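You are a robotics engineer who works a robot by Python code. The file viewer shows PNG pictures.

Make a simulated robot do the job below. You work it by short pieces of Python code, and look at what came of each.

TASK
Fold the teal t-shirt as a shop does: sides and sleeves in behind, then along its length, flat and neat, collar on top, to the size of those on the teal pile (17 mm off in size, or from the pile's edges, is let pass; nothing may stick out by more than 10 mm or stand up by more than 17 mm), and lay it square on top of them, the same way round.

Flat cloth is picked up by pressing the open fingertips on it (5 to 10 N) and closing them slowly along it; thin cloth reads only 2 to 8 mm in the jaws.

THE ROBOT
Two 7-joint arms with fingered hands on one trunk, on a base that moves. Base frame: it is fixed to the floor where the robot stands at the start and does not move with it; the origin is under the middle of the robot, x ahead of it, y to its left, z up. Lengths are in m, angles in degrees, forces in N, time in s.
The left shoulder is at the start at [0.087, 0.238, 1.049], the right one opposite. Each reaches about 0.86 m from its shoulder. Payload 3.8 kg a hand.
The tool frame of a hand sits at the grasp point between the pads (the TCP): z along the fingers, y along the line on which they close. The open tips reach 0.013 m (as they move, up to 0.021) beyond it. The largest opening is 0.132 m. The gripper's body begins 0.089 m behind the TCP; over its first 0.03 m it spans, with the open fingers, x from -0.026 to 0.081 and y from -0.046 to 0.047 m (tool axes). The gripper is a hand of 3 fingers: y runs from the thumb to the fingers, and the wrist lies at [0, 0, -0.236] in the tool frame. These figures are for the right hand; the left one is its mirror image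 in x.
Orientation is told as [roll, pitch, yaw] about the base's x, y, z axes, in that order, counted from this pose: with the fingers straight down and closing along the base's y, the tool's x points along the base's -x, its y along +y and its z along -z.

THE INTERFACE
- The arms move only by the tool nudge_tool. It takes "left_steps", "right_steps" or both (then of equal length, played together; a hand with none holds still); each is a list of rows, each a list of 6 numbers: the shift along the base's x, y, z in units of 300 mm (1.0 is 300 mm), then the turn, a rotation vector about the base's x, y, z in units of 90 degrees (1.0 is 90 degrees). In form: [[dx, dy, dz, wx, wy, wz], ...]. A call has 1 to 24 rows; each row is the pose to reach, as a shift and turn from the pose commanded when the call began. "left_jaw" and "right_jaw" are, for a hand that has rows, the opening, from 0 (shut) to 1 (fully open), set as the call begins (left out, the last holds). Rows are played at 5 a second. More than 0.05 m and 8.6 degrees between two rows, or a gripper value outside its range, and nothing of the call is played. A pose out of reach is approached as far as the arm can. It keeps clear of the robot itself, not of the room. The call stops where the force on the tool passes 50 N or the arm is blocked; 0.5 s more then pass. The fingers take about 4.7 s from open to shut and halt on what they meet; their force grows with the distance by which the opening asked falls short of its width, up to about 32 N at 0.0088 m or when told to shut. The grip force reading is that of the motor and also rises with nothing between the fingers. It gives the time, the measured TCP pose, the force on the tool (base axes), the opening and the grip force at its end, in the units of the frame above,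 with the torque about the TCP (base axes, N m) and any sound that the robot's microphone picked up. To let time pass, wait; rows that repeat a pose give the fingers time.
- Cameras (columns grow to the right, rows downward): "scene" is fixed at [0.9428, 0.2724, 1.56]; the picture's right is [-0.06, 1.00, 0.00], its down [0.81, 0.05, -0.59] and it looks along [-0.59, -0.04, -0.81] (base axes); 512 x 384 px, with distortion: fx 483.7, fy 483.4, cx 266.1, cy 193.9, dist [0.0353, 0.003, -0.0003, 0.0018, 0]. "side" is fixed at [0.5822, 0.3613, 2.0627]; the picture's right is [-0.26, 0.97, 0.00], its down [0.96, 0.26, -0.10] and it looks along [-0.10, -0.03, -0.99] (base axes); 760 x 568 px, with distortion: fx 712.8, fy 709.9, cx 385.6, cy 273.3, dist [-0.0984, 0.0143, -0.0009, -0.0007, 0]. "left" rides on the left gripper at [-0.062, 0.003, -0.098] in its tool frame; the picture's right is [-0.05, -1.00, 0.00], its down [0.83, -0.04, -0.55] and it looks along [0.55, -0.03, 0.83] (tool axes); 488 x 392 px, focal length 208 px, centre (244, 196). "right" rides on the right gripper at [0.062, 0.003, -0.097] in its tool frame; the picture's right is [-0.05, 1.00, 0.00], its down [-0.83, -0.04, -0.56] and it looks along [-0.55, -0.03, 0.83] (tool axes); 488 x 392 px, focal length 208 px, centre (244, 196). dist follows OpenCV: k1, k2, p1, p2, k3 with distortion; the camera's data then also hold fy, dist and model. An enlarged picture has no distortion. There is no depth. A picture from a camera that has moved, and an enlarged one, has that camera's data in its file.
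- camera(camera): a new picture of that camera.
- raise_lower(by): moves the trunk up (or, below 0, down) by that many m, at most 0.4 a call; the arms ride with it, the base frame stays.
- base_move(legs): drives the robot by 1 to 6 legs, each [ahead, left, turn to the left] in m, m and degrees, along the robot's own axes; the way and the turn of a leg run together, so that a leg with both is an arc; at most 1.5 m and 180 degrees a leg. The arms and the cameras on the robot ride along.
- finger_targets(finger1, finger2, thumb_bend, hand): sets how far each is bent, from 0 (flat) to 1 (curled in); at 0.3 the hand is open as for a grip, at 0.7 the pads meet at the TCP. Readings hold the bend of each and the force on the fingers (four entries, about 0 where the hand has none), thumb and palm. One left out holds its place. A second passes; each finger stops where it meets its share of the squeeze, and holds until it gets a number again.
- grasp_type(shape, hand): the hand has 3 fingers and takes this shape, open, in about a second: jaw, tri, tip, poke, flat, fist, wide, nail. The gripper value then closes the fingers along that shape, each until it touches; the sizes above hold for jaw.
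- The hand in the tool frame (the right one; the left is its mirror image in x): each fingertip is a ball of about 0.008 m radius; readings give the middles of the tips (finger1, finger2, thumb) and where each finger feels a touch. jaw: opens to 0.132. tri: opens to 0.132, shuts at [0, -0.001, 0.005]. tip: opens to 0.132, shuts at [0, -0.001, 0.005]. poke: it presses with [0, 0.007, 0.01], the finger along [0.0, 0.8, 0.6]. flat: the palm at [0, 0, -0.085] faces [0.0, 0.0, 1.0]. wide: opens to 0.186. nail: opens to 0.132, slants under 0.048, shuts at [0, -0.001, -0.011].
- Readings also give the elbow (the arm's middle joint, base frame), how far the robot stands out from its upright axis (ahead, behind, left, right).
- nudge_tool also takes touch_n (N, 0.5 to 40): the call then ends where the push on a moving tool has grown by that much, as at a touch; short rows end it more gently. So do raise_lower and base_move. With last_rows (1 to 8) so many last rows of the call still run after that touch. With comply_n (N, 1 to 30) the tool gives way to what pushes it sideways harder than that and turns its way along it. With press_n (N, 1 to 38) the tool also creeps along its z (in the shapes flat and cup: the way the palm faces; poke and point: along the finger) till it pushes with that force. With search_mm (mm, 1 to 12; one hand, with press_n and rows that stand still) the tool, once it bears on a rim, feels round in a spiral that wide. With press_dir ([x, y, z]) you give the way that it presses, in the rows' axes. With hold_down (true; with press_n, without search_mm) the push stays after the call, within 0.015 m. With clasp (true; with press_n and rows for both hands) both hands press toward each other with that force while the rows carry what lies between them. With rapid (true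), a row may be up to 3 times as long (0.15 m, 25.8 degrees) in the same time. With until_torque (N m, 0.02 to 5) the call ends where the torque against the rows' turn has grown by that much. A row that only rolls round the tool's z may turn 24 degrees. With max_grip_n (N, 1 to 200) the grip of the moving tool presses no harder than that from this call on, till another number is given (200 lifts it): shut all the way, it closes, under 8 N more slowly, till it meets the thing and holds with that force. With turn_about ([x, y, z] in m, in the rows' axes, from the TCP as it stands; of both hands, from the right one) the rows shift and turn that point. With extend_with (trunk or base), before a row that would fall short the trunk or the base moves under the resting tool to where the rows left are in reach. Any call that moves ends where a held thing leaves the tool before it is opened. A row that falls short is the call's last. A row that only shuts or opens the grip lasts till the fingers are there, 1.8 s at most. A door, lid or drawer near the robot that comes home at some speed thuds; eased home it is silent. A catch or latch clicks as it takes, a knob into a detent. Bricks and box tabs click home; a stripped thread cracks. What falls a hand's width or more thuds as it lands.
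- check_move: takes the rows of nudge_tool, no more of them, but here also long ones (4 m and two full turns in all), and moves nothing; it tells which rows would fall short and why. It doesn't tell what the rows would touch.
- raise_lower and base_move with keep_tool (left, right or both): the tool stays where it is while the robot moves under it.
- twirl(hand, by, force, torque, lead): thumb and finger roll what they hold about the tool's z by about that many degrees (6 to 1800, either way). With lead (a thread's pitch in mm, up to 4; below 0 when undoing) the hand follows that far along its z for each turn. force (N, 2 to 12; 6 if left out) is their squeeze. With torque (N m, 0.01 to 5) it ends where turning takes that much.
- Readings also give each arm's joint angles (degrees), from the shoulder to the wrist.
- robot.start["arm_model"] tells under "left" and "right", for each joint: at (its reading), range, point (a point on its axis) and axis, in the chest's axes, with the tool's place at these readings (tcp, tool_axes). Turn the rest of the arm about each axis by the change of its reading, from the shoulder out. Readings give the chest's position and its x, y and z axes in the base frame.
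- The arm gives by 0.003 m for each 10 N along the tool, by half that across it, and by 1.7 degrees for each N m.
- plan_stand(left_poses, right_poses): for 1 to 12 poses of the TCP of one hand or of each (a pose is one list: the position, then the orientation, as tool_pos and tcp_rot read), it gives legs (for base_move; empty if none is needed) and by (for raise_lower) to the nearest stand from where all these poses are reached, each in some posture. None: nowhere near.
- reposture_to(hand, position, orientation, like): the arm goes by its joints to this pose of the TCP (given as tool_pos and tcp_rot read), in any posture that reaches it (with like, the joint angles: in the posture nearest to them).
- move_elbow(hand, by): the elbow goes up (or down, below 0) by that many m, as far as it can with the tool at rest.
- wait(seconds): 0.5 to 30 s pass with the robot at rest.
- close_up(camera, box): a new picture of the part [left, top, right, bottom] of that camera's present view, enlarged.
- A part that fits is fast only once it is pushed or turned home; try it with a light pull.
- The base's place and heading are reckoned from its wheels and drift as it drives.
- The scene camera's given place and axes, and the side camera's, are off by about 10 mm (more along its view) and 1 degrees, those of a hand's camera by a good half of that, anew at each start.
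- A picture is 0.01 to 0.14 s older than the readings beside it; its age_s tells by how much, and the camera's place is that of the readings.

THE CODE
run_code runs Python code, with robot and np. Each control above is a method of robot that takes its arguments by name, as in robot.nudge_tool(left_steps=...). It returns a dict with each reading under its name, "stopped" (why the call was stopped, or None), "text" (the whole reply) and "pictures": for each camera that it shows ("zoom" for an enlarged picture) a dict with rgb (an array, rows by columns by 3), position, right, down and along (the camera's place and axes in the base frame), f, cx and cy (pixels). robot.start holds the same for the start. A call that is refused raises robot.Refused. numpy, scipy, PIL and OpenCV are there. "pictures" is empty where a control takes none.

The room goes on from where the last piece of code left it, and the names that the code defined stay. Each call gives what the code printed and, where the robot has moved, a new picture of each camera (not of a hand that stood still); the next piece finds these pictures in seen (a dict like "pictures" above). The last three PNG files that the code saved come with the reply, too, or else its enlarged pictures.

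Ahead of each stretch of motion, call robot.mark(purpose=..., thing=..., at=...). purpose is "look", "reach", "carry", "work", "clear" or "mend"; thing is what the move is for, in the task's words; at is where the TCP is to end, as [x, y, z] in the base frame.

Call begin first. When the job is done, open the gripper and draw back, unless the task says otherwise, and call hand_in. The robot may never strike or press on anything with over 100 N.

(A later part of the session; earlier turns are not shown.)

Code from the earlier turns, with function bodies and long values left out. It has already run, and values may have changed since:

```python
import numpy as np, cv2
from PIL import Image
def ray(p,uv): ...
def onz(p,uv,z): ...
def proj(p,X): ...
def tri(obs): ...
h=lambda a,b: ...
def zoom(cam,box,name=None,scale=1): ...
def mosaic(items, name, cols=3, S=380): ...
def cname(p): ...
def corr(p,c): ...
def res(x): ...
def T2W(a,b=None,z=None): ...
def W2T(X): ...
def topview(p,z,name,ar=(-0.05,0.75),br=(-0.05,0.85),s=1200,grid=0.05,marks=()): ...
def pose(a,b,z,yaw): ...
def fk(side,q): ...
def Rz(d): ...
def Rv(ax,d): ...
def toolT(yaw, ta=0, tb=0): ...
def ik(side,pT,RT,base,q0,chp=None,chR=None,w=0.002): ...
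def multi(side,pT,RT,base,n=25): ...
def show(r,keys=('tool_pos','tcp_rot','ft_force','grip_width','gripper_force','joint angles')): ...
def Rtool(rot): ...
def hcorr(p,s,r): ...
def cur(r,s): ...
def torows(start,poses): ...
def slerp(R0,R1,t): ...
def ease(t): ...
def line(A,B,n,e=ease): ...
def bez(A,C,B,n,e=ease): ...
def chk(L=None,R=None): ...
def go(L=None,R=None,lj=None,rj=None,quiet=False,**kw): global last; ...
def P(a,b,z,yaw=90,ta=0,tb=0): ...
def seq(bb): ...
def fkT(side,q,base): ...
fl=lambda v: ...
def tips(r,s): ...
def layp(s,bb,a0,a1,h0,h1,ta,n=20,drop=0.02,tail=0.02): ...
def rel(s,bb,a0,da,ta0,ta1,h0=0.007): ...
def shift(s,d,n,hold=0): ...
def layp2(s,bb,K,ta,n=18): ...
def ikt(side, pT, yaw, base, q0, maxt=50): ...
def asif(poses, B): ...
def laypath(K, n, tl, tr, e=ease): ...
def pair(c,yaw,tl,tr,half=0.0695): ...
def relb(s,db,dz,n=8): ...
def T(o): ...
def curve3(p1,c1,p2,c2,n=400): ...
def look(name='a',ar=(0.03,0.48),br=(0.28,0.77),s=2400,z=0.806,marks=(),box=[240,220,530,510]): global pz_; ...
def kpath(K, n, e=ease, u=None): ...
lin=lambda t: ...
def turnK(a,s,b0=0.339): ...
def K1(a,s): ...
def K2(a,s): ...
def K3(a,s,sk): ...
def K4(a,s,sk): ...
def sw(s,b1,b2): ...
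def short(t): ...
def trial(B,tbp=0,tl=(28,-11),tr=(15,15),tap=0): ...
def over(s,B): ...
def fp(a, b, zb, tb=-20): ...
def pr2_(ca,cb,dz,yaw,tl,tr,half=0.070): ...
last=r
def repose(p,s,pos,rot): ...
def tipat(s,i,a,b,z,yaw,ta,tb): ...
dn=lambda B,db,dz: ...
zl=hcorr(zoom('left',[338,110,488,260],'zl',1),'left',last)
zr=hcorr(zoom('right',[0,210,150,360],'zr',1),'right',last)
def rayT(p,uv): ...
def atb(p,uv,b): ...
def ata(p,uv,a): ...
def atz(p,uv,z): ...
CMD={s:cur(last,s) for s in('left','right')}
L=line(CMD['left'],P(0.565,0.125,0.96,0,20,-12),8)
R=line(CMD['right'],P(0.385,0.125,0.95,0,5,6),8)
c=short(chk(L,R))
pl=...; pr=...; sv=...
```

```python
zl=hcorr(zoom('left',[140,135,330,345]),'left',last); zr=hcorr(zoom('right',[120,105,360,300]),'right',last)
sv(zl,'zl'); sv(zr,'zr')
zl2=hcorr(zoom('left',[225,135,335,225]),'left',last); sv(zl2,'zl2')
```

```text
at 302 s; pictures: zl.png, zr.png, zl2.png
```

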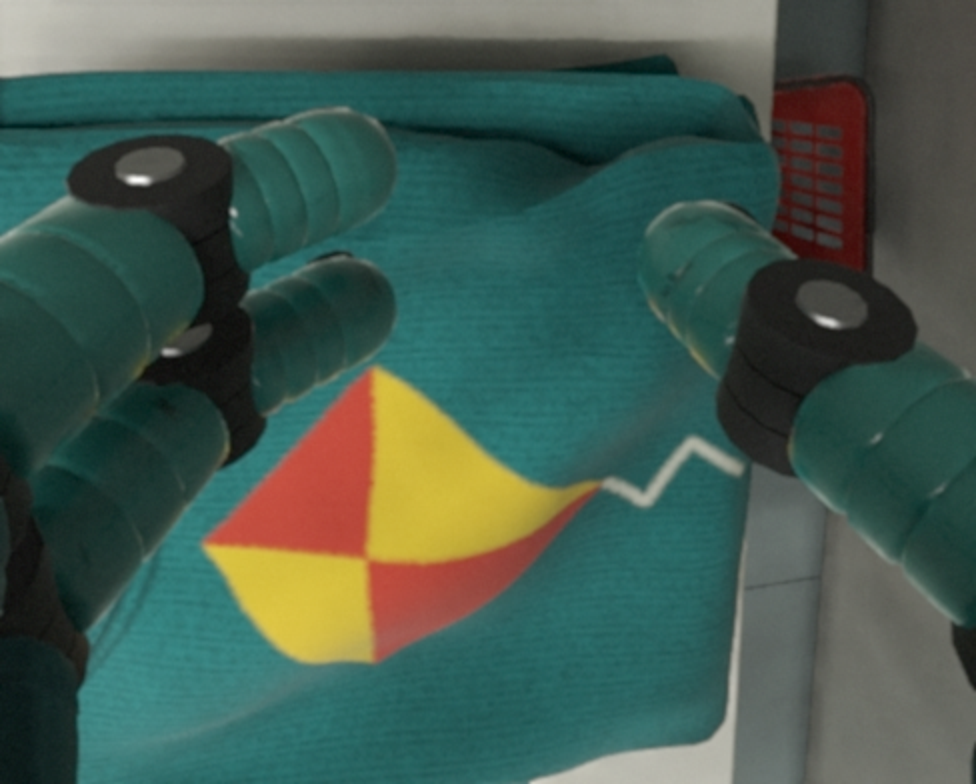

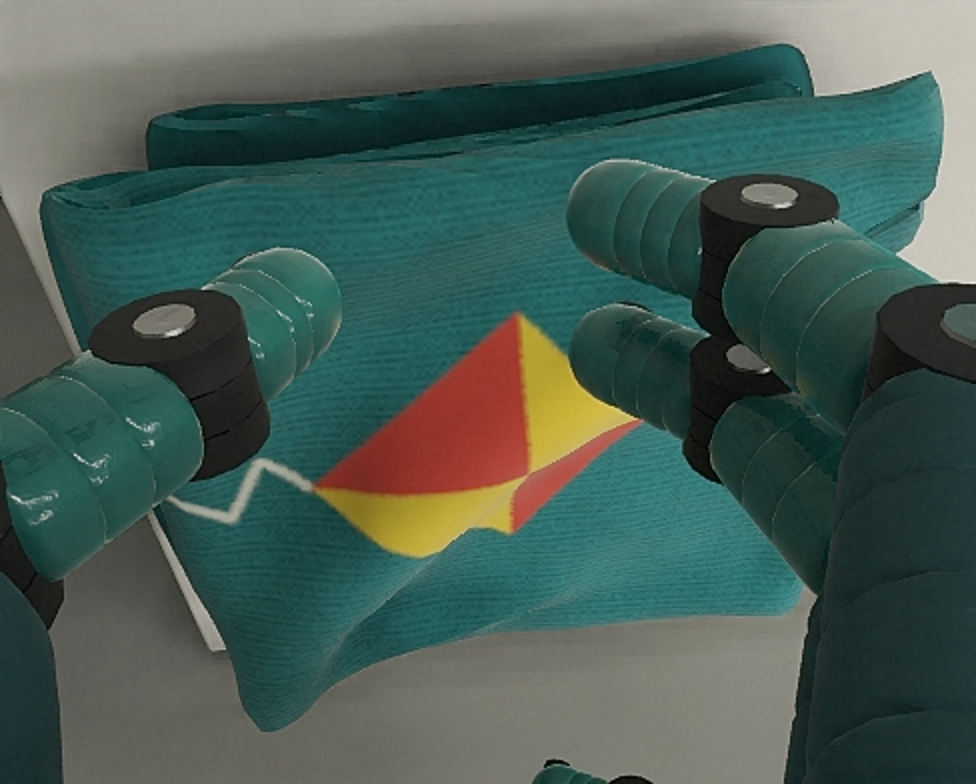

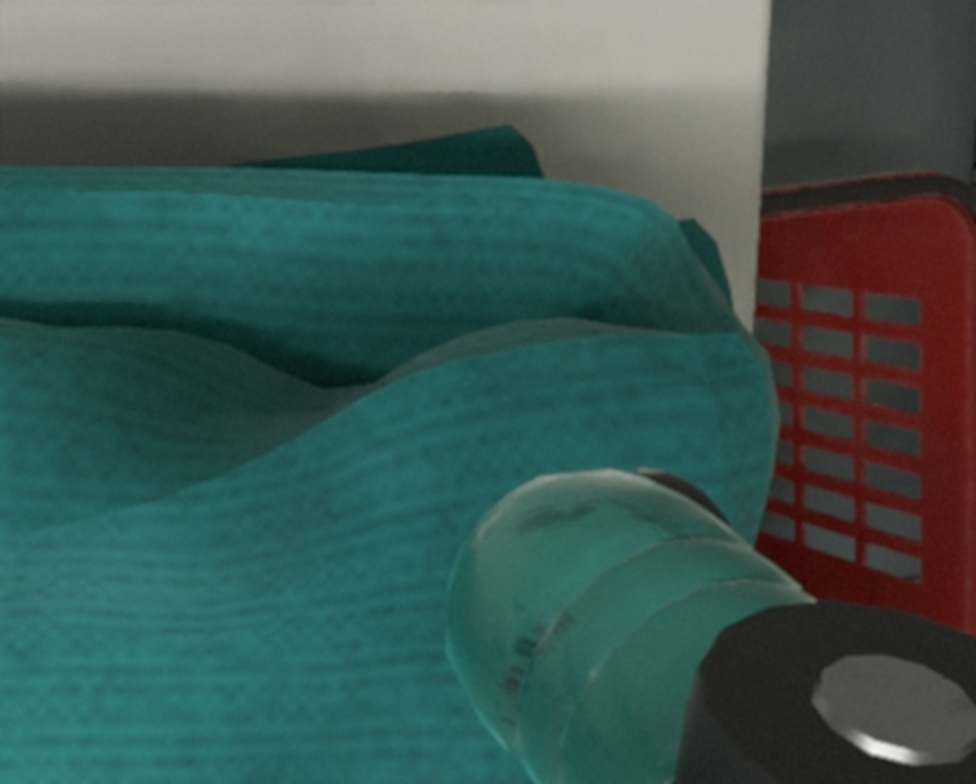

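```python
for n,a,b in[('kite bottom',(603,484),(314,488)),('tail1',(645,503),(260,462)),('tail2',(695,440),(233,520)),('centre',(367,557),(527,477)),('far',(375,365),(512,533)),('near',(378,663),(519,313)),('nearfoldcorner',(720,735),(50,190))]:
    X,e=T([(zl,h(*a)),(zr,h(*b))]); print(n,X.round(4),e)
print('corner',[atb(zr,h(265,730),b).round(3) for b in(0.04,0.05,0.06,0.07)])
print([atz(zl,h(735,145),z).round(3) for z in(0.89,0.90,0.91,0.92)])
print([atz(zl,h(778,180),z).round(3) for z in(0.89,0.90,0.91,0.92)])
print('near shoulder',[atz(zr,h(932,72),z).round(3) for z in(0.86,0.87,0.88,0.89)])
print('near fold',[atz(zr,h(45,190),z).round(3) for z in(0.86,0.87,0.88,0.89)])
for uv in[(200,175),(400,150),(600,128),(800,98)]: print('near edge',[atz(zr,h(*uv),z).round(3) for z in(0.865,0.875,0.885)])
for uv in[(150,120),(400,92),(790,45)]: print('pile bottom',[atz(zr,h(*uv),z).round(3) for z in(0.805,0.815)])
print('far shoulder',[atz(pl,h(115,348),z).round(3) for z in(0.87,0.88,0.89)],[atz(zr,h(795,610),z).round(3) for z in(0.87,0.88,0.89)])
print('far hem',[atz(pl,h(168,317),z).round(3) for z in(0.86,0.87,0.88)])
print('bottom far fold',[atz(zl2,h(640,195),z).round(3) for z in(0.86,0.87,0.88)],'pile',[atz(zl2,h(510,127),z).round(3) for z in(0.81,0.83)],[atz(zl2,h(695,220),z).round(3) for z in(0.84,0.85,0.86)])
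```

```text
kite bottom [0.4812 0.0832 0.8857] [0.0011, 0.0011]
tail1 [0.4716 0.0702 0.8827] [0.0012, 0.0012]
tail2 [0.4902 0.0582 0.8854] [0.0006, 0.0006]
centre [0.4776 0.1429 0.8955] [0.0021, 0.0021]
far [0.5183 0.1387 0.8796] [0.0015, 0.0015]
near [0.4339 0.1435 0.8803] [0.0012, 0.0012]
nearfoldcorner [0.388  0.0449 0.8823] [0.0006, 0.0006]
corner [array([0.609, 0.04 , 0.881]), array([0.573, 0.05 , 0.902]), array([0.537, 0.06 , 0.924]), array([0.501, 0.07 , 0.945])]
[array([0.569, 0.054, 0.89 ]), array([0.57 , 0.059, 0.9  ]), array([0.572, 0.064, 0.91 ]), array([0.573, 0.069, 0.92 ])]
[array([0.56 , 0.042, 0.89 ]), array([0.562, 0.048, 0.9  ]), array([0.564, 0.054, 0.91 ]), array([0.566, 0.06 , 0.92 ])]
near shoulder [array([0.389, 0.251, 0.86 ]), array([0.385, 0.244, 0.87 ]), array([0.381, 0.238, 0.88 ]), array([0.378, 0.231, 0.89 ])]
near fold [array([0.398, 0.033, 0.86 ]), array([0.393, 0.038, 0.87 ]), array([0.389, 0.042, 0.88 ]), array([0.385, 0.047, 0.89 ])]
near edge [array([0.396, 0.07 , 0.865]), array([0.391, 0.073, 0.875]), array([0.387, 0.076, 0.885])]
near edge [array([0.394, 0.117, 0.865]), array([0.39 , 0.118, 0.875]), array([0.386, 0.118, 0.885])]
near edge [array([0.393, 0.166, 0.865]), array([0.389, 0.163, 0.875]), array([0.385, 0.161, 0.885])]
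near edge [array([0.391, 0.215, 0.865]), array([0.387, 0.21 , 0.875]), array([0.383, 0.205, 0.885])]
pile bottom [array([0.403, 0.045, 0.805]), array([0.4  , 0.048, 0.815])]
pile bottom [array([0.402, 0.118, 0.805]), array([0.398, 0.118, 0.815])]
pile bottom [array([0.398, 0.238, 0.805]), array([0.395, 0.234, 0.815])]
far shoulder [array([0.575, 0.249, 0.87 ]), array([0.576, 0.243, 0.88 ]), array([0.577, 0.237, 0.89 ])] [array([0.597, 0.248, 0.87 ]), array([0.581, 0.241, 0.88 ]), array([0.566, 0.234, 0.89 ])]
far hem [array([0.586, 0.233, 0.86 ]), array([0.586, 0.229, 0.87 ]), array([0.587, 0.224, 0.88 ])]
bottom far fold [array([0.581, 0.043, 0.86 ]), array([0.582, 0.048, 0.87 ]), array([0.582, 0.053, 0.88 ])] pile [array([0.588, 0.039, 0.81 ]), array([0.588, 0.047, 0.83 ])] [array([0.576, 0.025, 0.84 ]), array([0.577, 0.031, 0.85 ]), array([0.578, 0.036, 0.86 ])]
at 302 s; pictures: none, as the robot has not moved
```

```python
def tipsT(Pz,s): return Pz[0]+np.array(last[s+'_fingertips'])@Pz[1].T
for ta,tb in[(10,4),(15,4),(20,5),(25,7)]:
    Pr=tipat('right',2,0.565,0.058,0.872,0,ta,tb)
    for tal,tbl in[(20,-10),(25,-12)]:
        Pl=tipat('left',0,0.565,0.215,0.88,0,tal,tbl)
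        print(ta,tb,tal,tbl,short(chk([Pl],[Pr])))
    print(tipsT(Pr,'right').round(3))
print(tipsT(Pl,'left').round(3))
```

```text
10 4 20 -10 [('right', '1', 'the arm is stretched', '0.067')]
10 4 25 -12 [('right', '1', 'the arm is stretched', '0.067')]
[[0.553 0.108 0.872]
 [0.577 0.108 0.876]
 [0.565 0.058 0.872]]
15 4 20 -10 [('right', '1', 'the arm is stretched', '0.044')]
15 4 25 -12 [('right', '1', 'the arm is stretched', '0.044')]
[[0.553 0.108 0.871]
 [0.577 0.108 0.877]
 [0.565 0.058 0.872]]
20 5 20 -10 [('right', '1', 'the arm is stretched', '0.013')]
20 5 25 -12 [('right', '1', 'the arm is stretched', '0.013')]
[[0.552 0.108 0.871]
 [0.576 0.108 0.878]
 [0.565 0.058 0.872]]
25 7 20 -10 ok
25 7 25 -12 ok
[[0.552 0.108 0.871]
 [0.575 0.108 0.881]
 [0.565 0.058 0.872]]
[[0.565 0.215 0.88 ]
 [0.543 0.216 0.87 ]
 [0.551 0.167 0.886]]
at 302 s; pictures: scene, side
```

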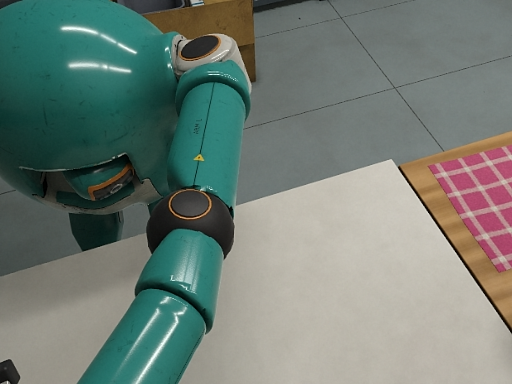

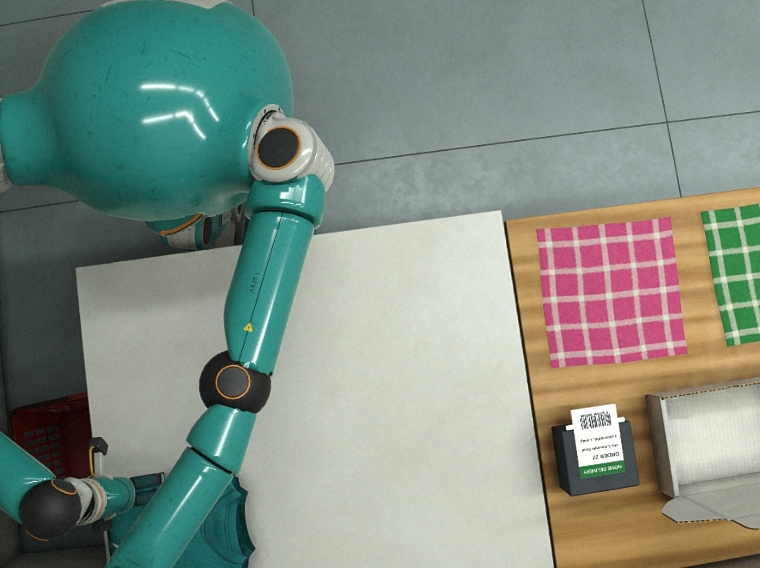

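```python
def low(s,a,b,z,ta,tb,yaw=0):
    R_=toolT(yaw,ta,tb); f=np.array(last[s+'_fingertips'])[:2]@R_.T; i=int(np.argmin(f[:,2])); return tipat(s,i,a,b,z,yaw,ta,tb)
R1=low('right',0.535,0.066,0.935,23,3); R2=low('right',0.547,0.062,0.912,26,3); R3=low('right',0.548,0.062,0.884,26,3)
L1=low('left',0.548,0.20,0.925,22,-12); L2=low('left',0.548,0.214,0.903,23,-12); L3=low('left',0.548,0.215,0.886,23,-12)
R=kpath([CMD['right'],R1,R2,R3],16,u=[0,0.6,0.8,1]); L=kpath([CMD['left'],L1,L2,L3],16,u=[0,0.6,0.8,1])
print(np.array([tipsT(p,'right')[1] for p in R]).round(3))
Re=low('right',0.562,0.062,0.874,26,3); Le=low('left',0.562,0.215,0.878,23,-12)
c=short(chk(L+[Le],R+[Re])); print(c)
```

```text
[[0.41  0.143 0.949]
 [0.427 0.134 0.95 ]
 [0.445 0.124 0.952]
 [0.466 0.113 0.953]
 [0.487 0.102 0.954]
 [0.508 0.091 0.954]
 [0.527 0.081 0.953]
 [0.543 0.073 0.95 ]
 [0.555 0.067 0.946]
 [0.563 0.064 0.939]
 [0.567 0.063 0.931]
 [0.569 0.062 0.923]
 [0.57  0.062 0.914]
 [0.571 0.062 0.906]
 [0.571 0.062 0.9  ]
 [0.57  0.062 0.894]]
ok
at 302 s; pictures: scene, side
```

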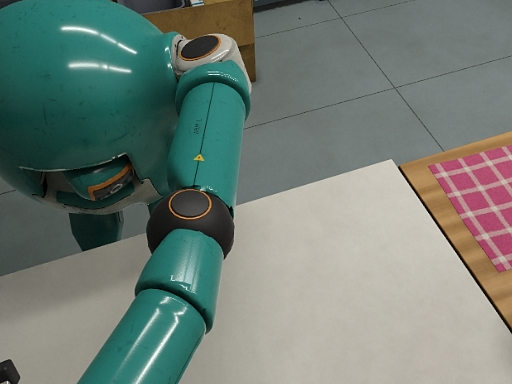

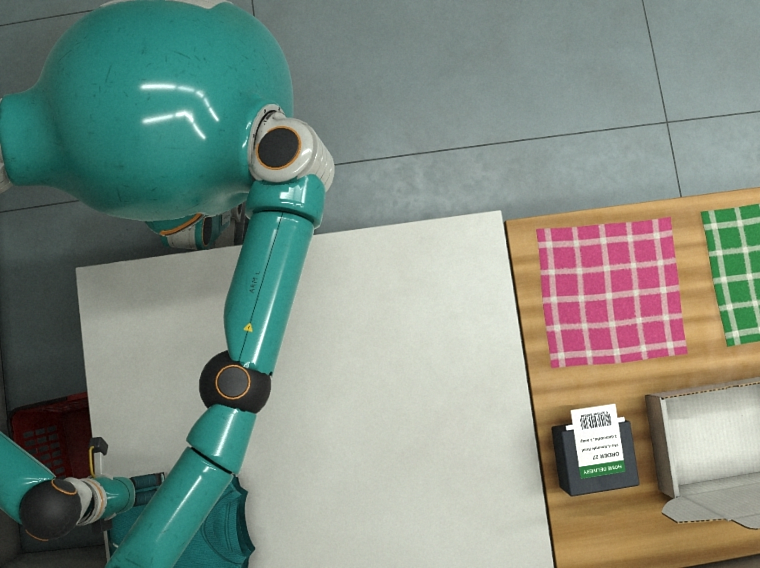

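```python
w=[atz(pl,h(*uv),0.0).round(3) for uv in[(675,255),(655,500),(637,780)]]; print(w, W2T(np.array(last['right_elbow'])))
if max(x[1] for x in w)<-0.2:
    robot.mark(purpose='reach',thing='far edge of the folded teal t-shirt',at=[float(x) for x in T2W(R3[0])])
    go(L,R)
    print(W2T(tips(last,'left')).round(4),W2T(tips(last,'right')).round(4))
    print(last['left_finger forces'],last['right_finger forces'])
    def both():
        global pl,pr
        pr=hcorr(robot.camera(camera='right')['pictures']['right'],'right',last)
        pl=hcorr(robot.camera(camera='left')['pictures']['left'],'left',last)
        sv(pl,'l'); sv(pr,'r')
    both()
```

```text
[array([ 0.678, -0.61 ,  0.   ]), array([-0.058, -0.612,  0.   ]), array([-1.249, -0.638,  0.   ])] [ 0.164  -0.1104  1.1159]
t 305.5 stopped: None
  left T [0.5564 0.1905 0.9002] tcp_rot=[-11.9, -23.1, 22.4] ft_force=[0.4, -0.6, -1.1] grip_width=0.0338 gripper_force=0.0 joint angles=[115.8, 44.3, -70.1, 61.5, -100.3, 72.3, -38.4]
  right T [0.5574 0.0383 0.8931] tcp_rot=[3.4, -25.8, 22.6] ft_force=[0.6, -0.3, 0.7] grip_width=0.0342 gripper_force=0.0 joint angles=[118.6, 31.8, -70.4, 42.7, 79.6, -70.6, -63.0]
[[0.5713 0.213  0.8956]
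 [0.5489 0.214  0.886 ]
 [0.5568 0.1654 0.9016]] [[0.5484 0.0623 0.8842]
 [0.5709 0.0623 0.8944]
 [0.5599 0.0119 0.8882]]
[0.0, 0.0, 0.0, 0.0, 0.1, 0.0] [0.1, 0.0, 0.0, 0.1, 0.0, 0.0]
at 306 s; pictures: scene, right, left, side, l.png, r.png
```

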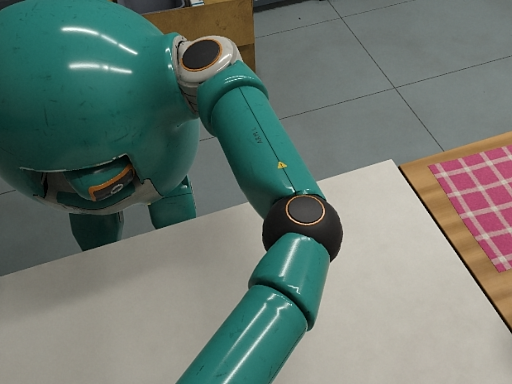

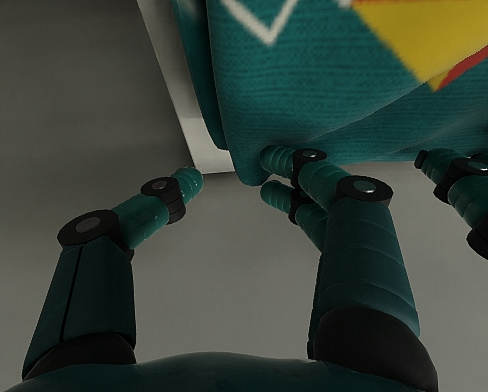

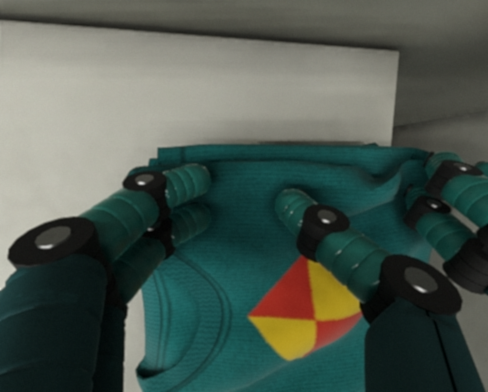

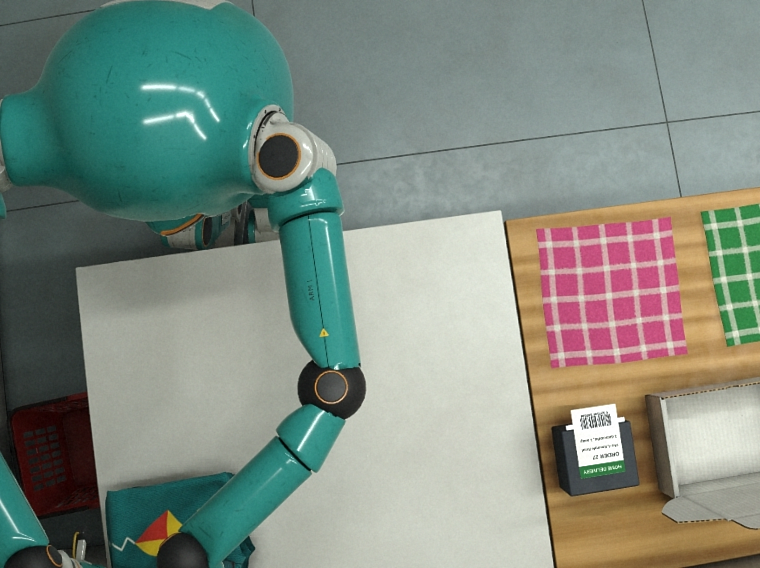

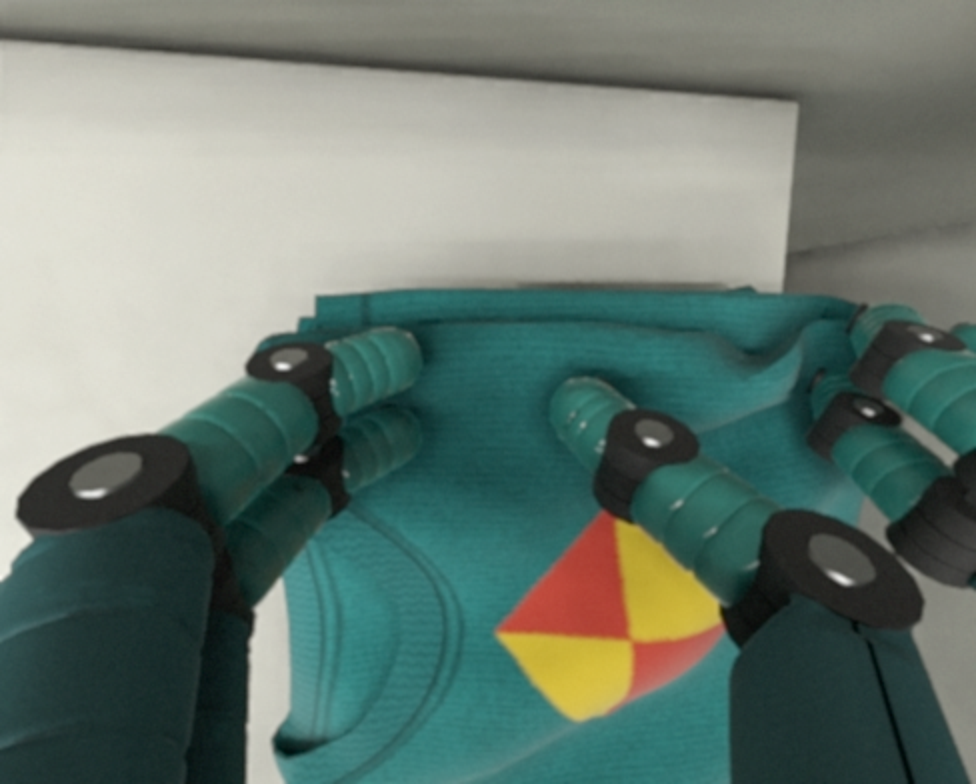

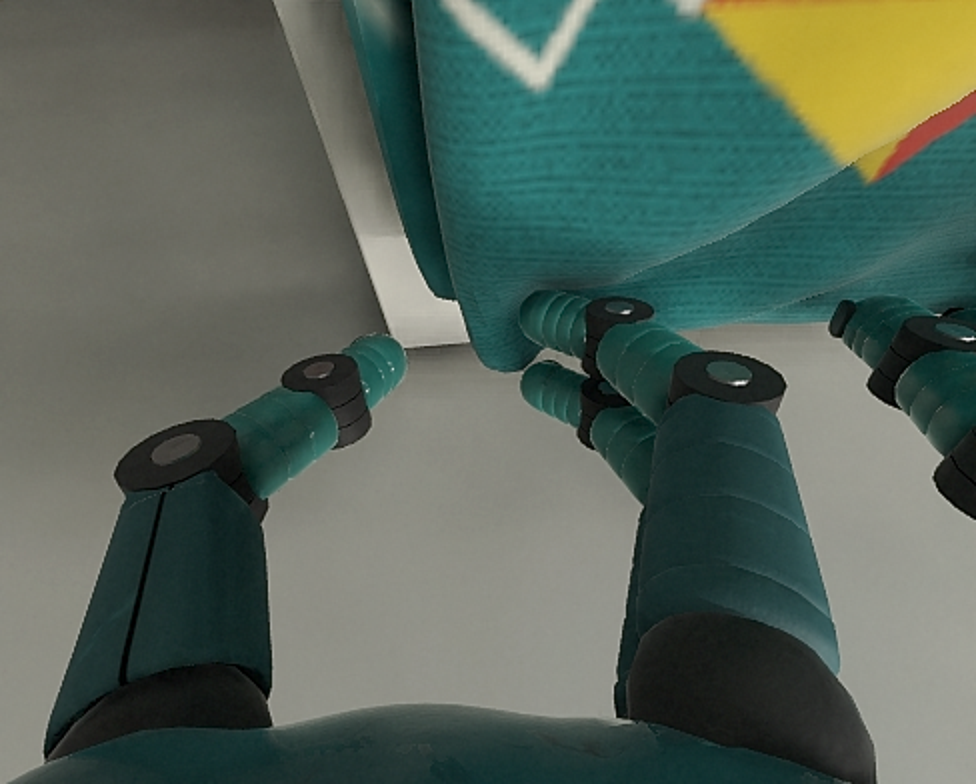

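```python
robot.mark(purpose='work',thing='far edge of the folded teal t-shirt',at=[float(x) for x in T2W(CMD['right'][0]+[0.013,0,-0.01])])
go(shift('left',[0,0,-0.005],3,1),shift('right',[0,0,-0.009],3,1))
print(W2T(tips(last,'left')).round(4),W2T(tips(last,'right')).round(4))
print(last['left_finger forces'],last['right_finger forces'])
both()
```

```text
t 306.6 stopped: None
  left T [0.5566 0.1908 0.8955] tcp_rot=[-11.9, -23.1, 22.4] ft_force=[0.6, -0.5, -0.7] grip_width=0.0334 gripper_force=0.1 joint angles=[115.3, 44.2, -70.2, 61.6, -100.5, 71.9, -38.3]
  right T [0.5562 0.038  0.8842] tcp_rot=[3.3, -25.8, 22.6] ft_force=[0.7, -0.5, 1.2] grip_width=0.0342 gripper_force=0.0 joint angles=[117.6, 32.0, -70.5, 43.7, 79.1, -70.0, -62.3]
[[0.5714 0.2133 0.8909]
 [0.549  0.2143 0.8813]
 [0.557  0.1656 0.8969]] [[0.5473 0.062  0.8752]
 [0.5698 0.062  0.8854]
 [0.5587 0.0117 0.8793]]
[0.1, 0.0, 0.0, 0.0, 0.0, 0.0] [0.0, 0.0, 0.1, 0.0, 0.1, 0.0]
at 307 s; pictures: scene, right, left, side, l.png, r.png
```

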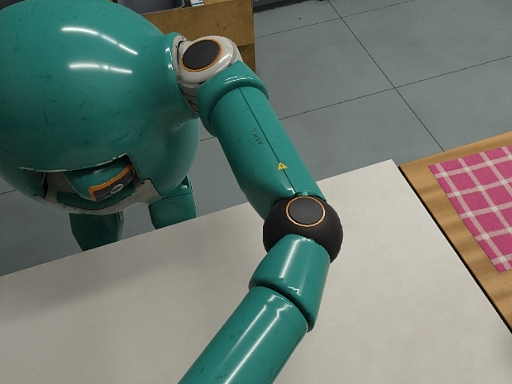

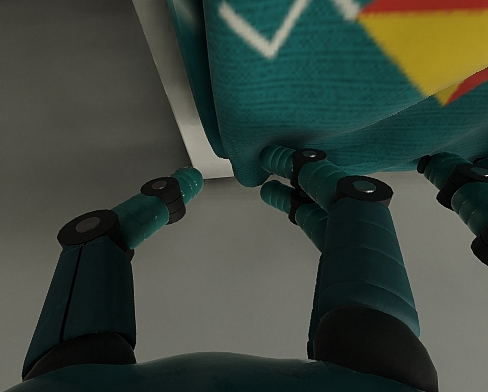

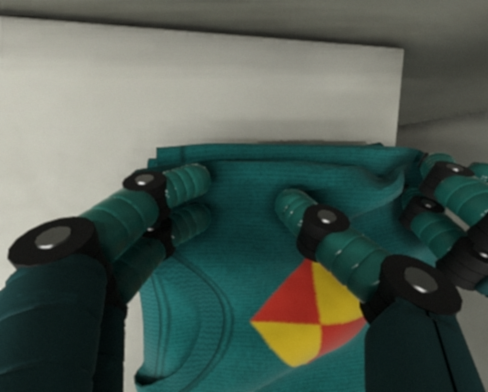

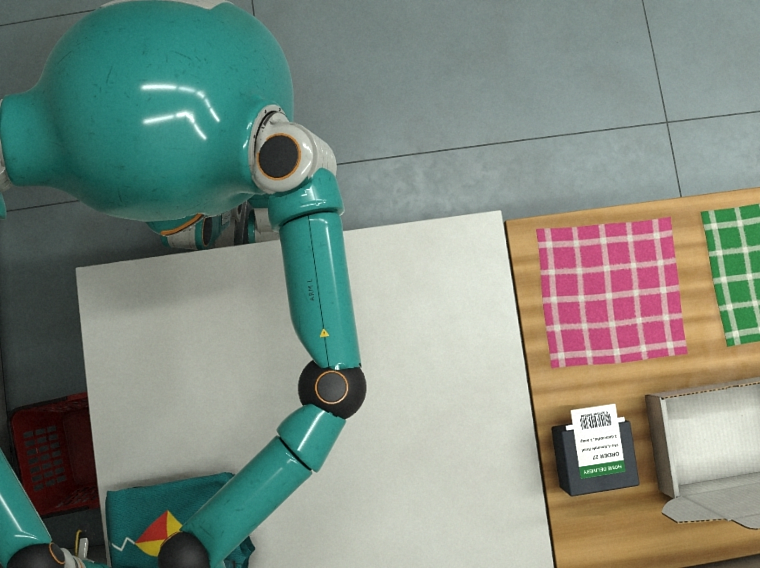

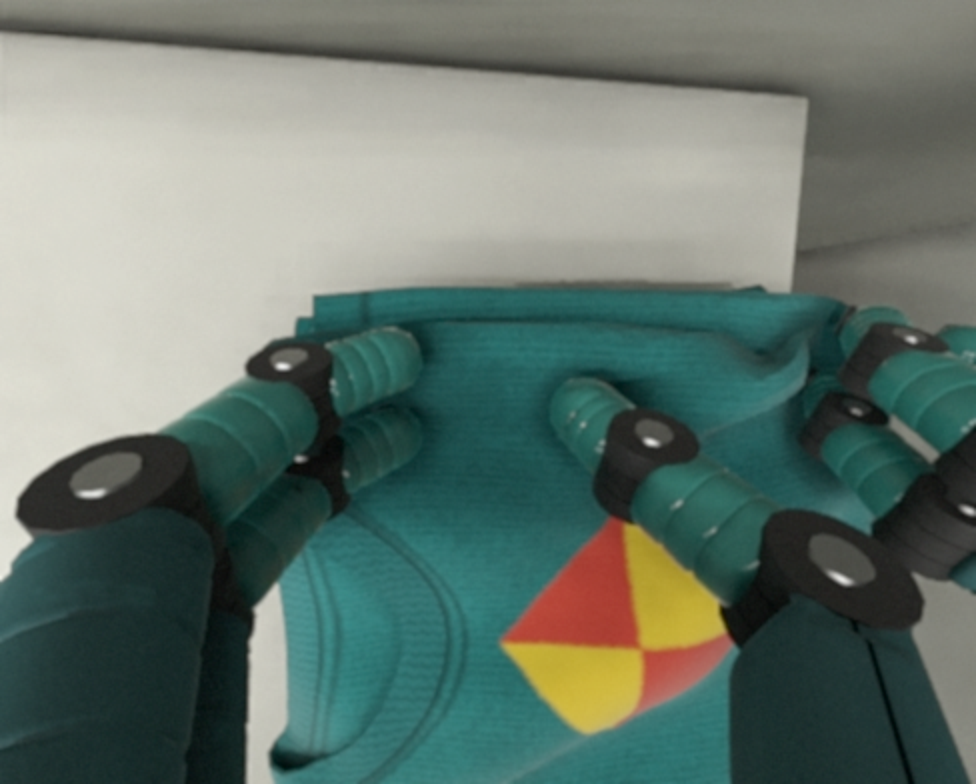

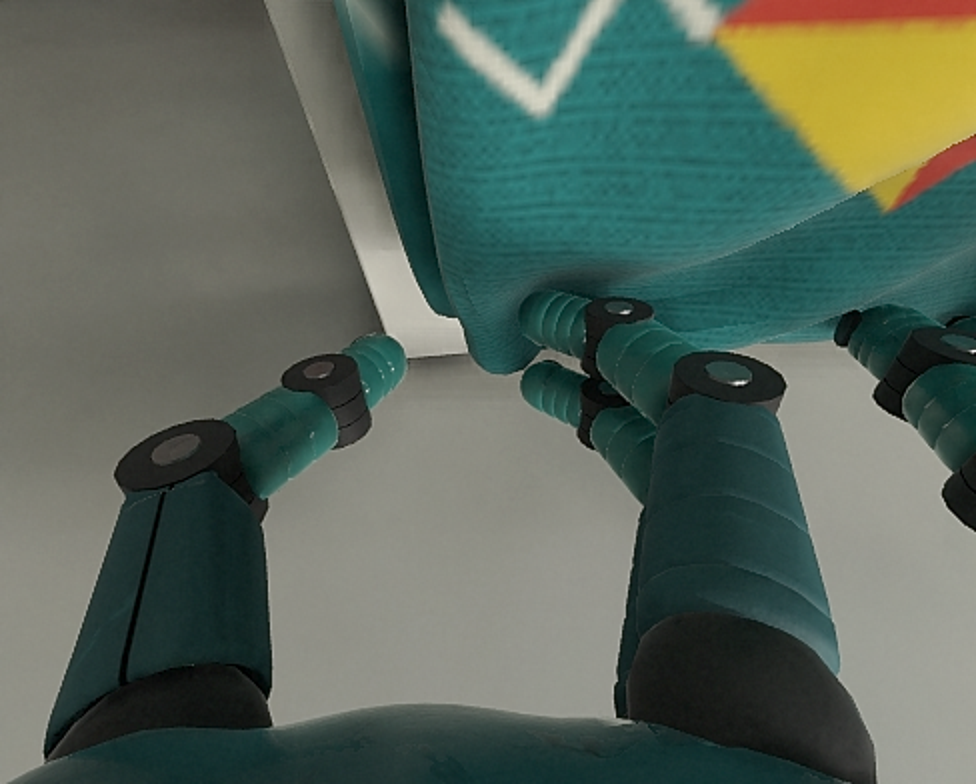

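```python
Ls=CMD['left']; Rs=CMD['right']
L=[(Ls[0]+np.array(d),Ls[1]) for d in[(0.001,0,-0.001),(0.003,0,-0.001),(0.005,0,-0.001),(0.007,0,-0.001),(0.009,0,-0.001),(0.010,0,-0.001)]]
R=[(Rs[0]+np.array(d),Rs[1]) for d in[(0.001,0,-0.002),(0.003,-0.001,-0.002),(0.005,-0.002,-0.002),(0.007,-0.003,-0.002),(0.009,-0.004,-0.002),(0.011,-0.005,-0.002)]]
go(L,R)
print(W2T(tips(last,'left')).round(4),W2T(tips(last,'right')).round(4))
print(last['left_finger forces'],last['right_finger forces'])
both()
look('c',ar=(0.34,0.60),br=(0.0,0.32),s=3200,z=0.878,box=[90,435,275,568])
```

```text
t 308.3 stopped: None
  left T [0.566  0.1905 0.8947] tcp_rot=[-11.9, -23.1, 22.5] ft_force=[-0.1, -1.1, -0.7] grip_width=0.0334 gripper_force=0.1 joint angles=[115.6, 42.7, -70.0, 57.7, -100.0, 71.5, -40.8]
  right T [0.5673 0.0331 0.8823] tcp_rot=[3.4, -25.7, 22.7] ft_force=[-0.1, -0.7, 1.3] grip_width=0.0342 gripper_force=0.0 joint angles=[118.2, 28.8, -69.7, 35.7, 79.9, -69.3, -67.5]
[[0.5808 0.213  0.8901]
 [0.5591 0.2137 0.8806]
 [0.5664 0.1654 0.8961]] [[0.5579 0.0586 0.8731]
 [0.5808 0.0572 0.8835]
 [0.5698 0.0068 0.8774]]
[0.0, 0.0, 0.1, 0.0, 0.1, 0.0] [0.0, 0.0, 0.1, 0.0, 0.0, 0.0]
at 308 s; pictures: scene, right, left, side, l.png, r.png, c.png
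```

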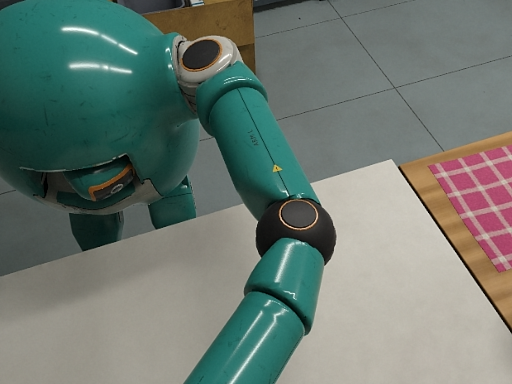

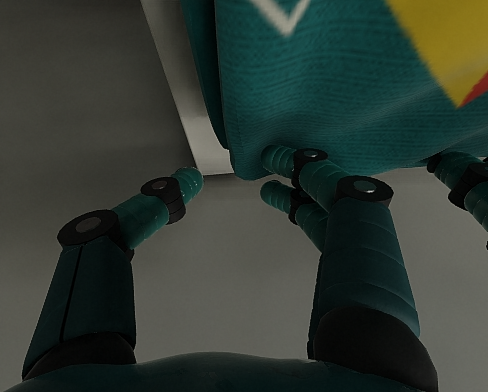

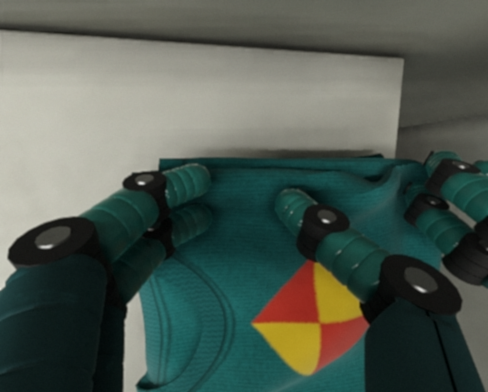

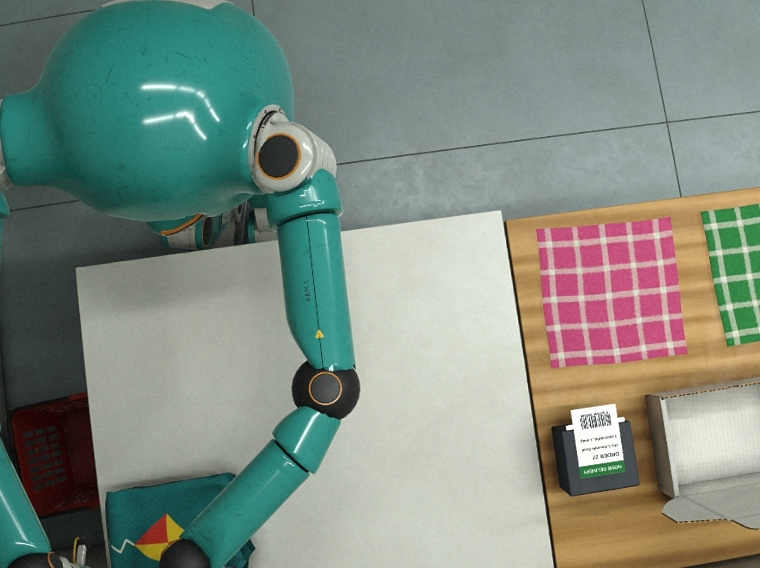

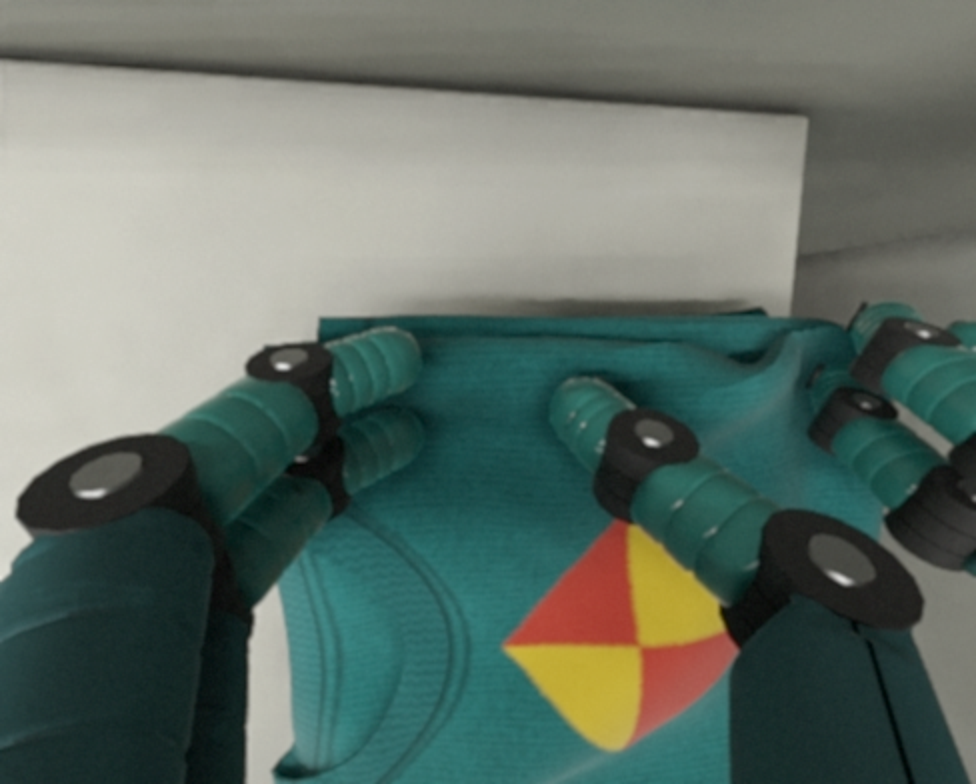

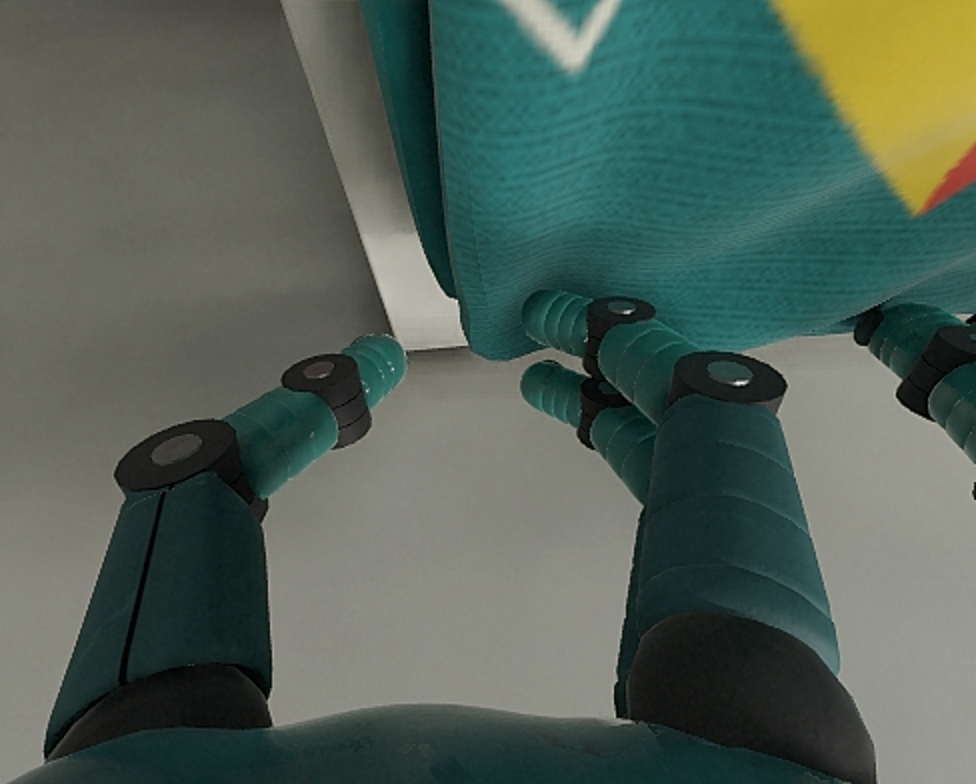

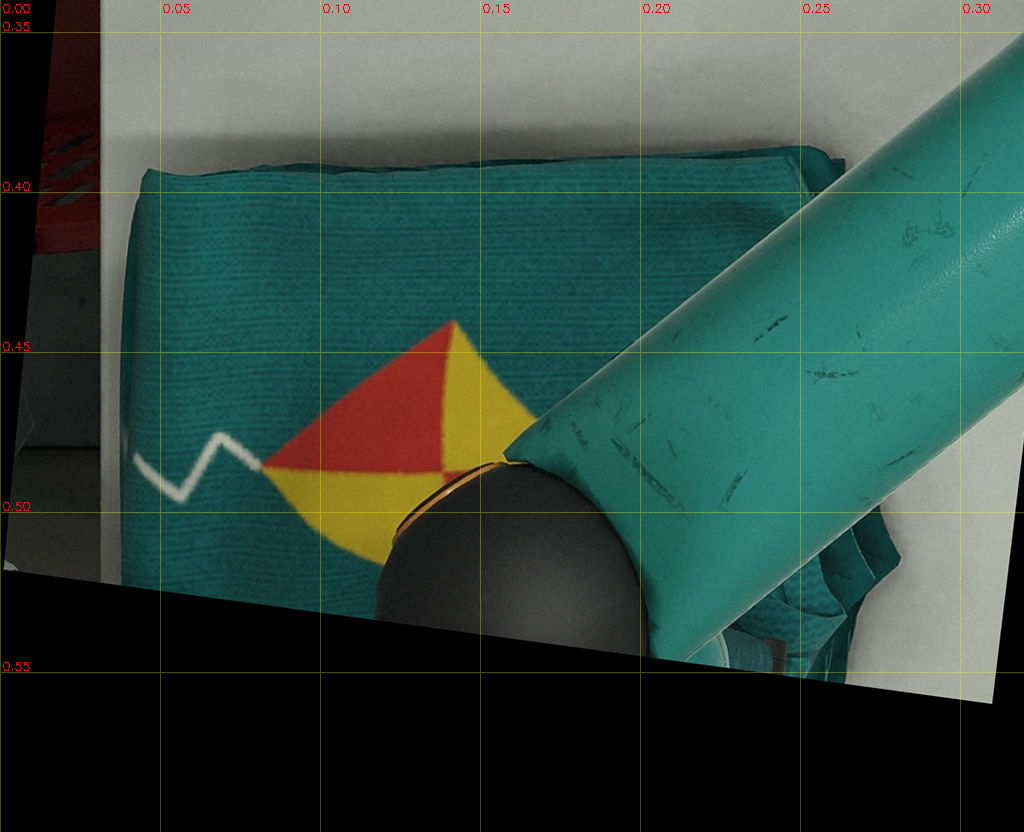

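```python
Ls=CMD['left']; Rs=CMD['right']
L=[(Ls[0]+np.array(d),Ls[1]) for d in[(0.002,0,-0.0003),(0.004,0,-0.0005),(0.006,0,-0.0005),(0.007,0,-0.0005)]]
R=[(Rs[0]+np.array(d),Rs[1]) for d in[(0.002,-0.001,-0.0005),(0.0035,-0.002,-0.001),(0.005,-0.003,-0.001),(0.006,-0.004,-0.001)]]
c=short(chk(L,R)); print(c)
if c=='ok':
    go(L,R)
    print(W2T(tips(last,'left')).round(4),W2T(tips(last,'right')).round(4))
    both()
    look('c',ar=(0.34,0.60),br=(0.0,0.32),s=3200,z=0.878,box=[90,435,275,568])
```

```text
ok
t 309.5 stopped: None
  left T [0.5728 0.191  0.8942] tcp_rot=[-12.0, -23.0, 22.5] ft_force=[-0.1, -1.4, -0.2] grip_width=0.0327 gripper_force=0.0 joint angles=[115.8, 41.4, -69.9, 54.5, -99.7, 71.3, -42.8]
  right T [0.5736 0.0289 0.8816] tcp_rot=[3.5, -25.7, 22.6] ft_force=[0.1, -0.3, 1.5] grip_width=0.0346 gripper_force=0.0 joint angles=[118.8, 26.4, -69.0, 29.6, 80.5, -68.9, -71.3]
[[0.5876 0.2135 0.8895]
 [0.5667 0.2132 0.8794]
 [0.5732 0.1658 0.8956]] [[0.5642 0.0545 0.8724]
 [0.5871 0.053  0.8829]
 [0.5761 0.0026 0.8766]]
at 310 s; pictures: scene, right, left, side, l.png, r.png, c.png
```

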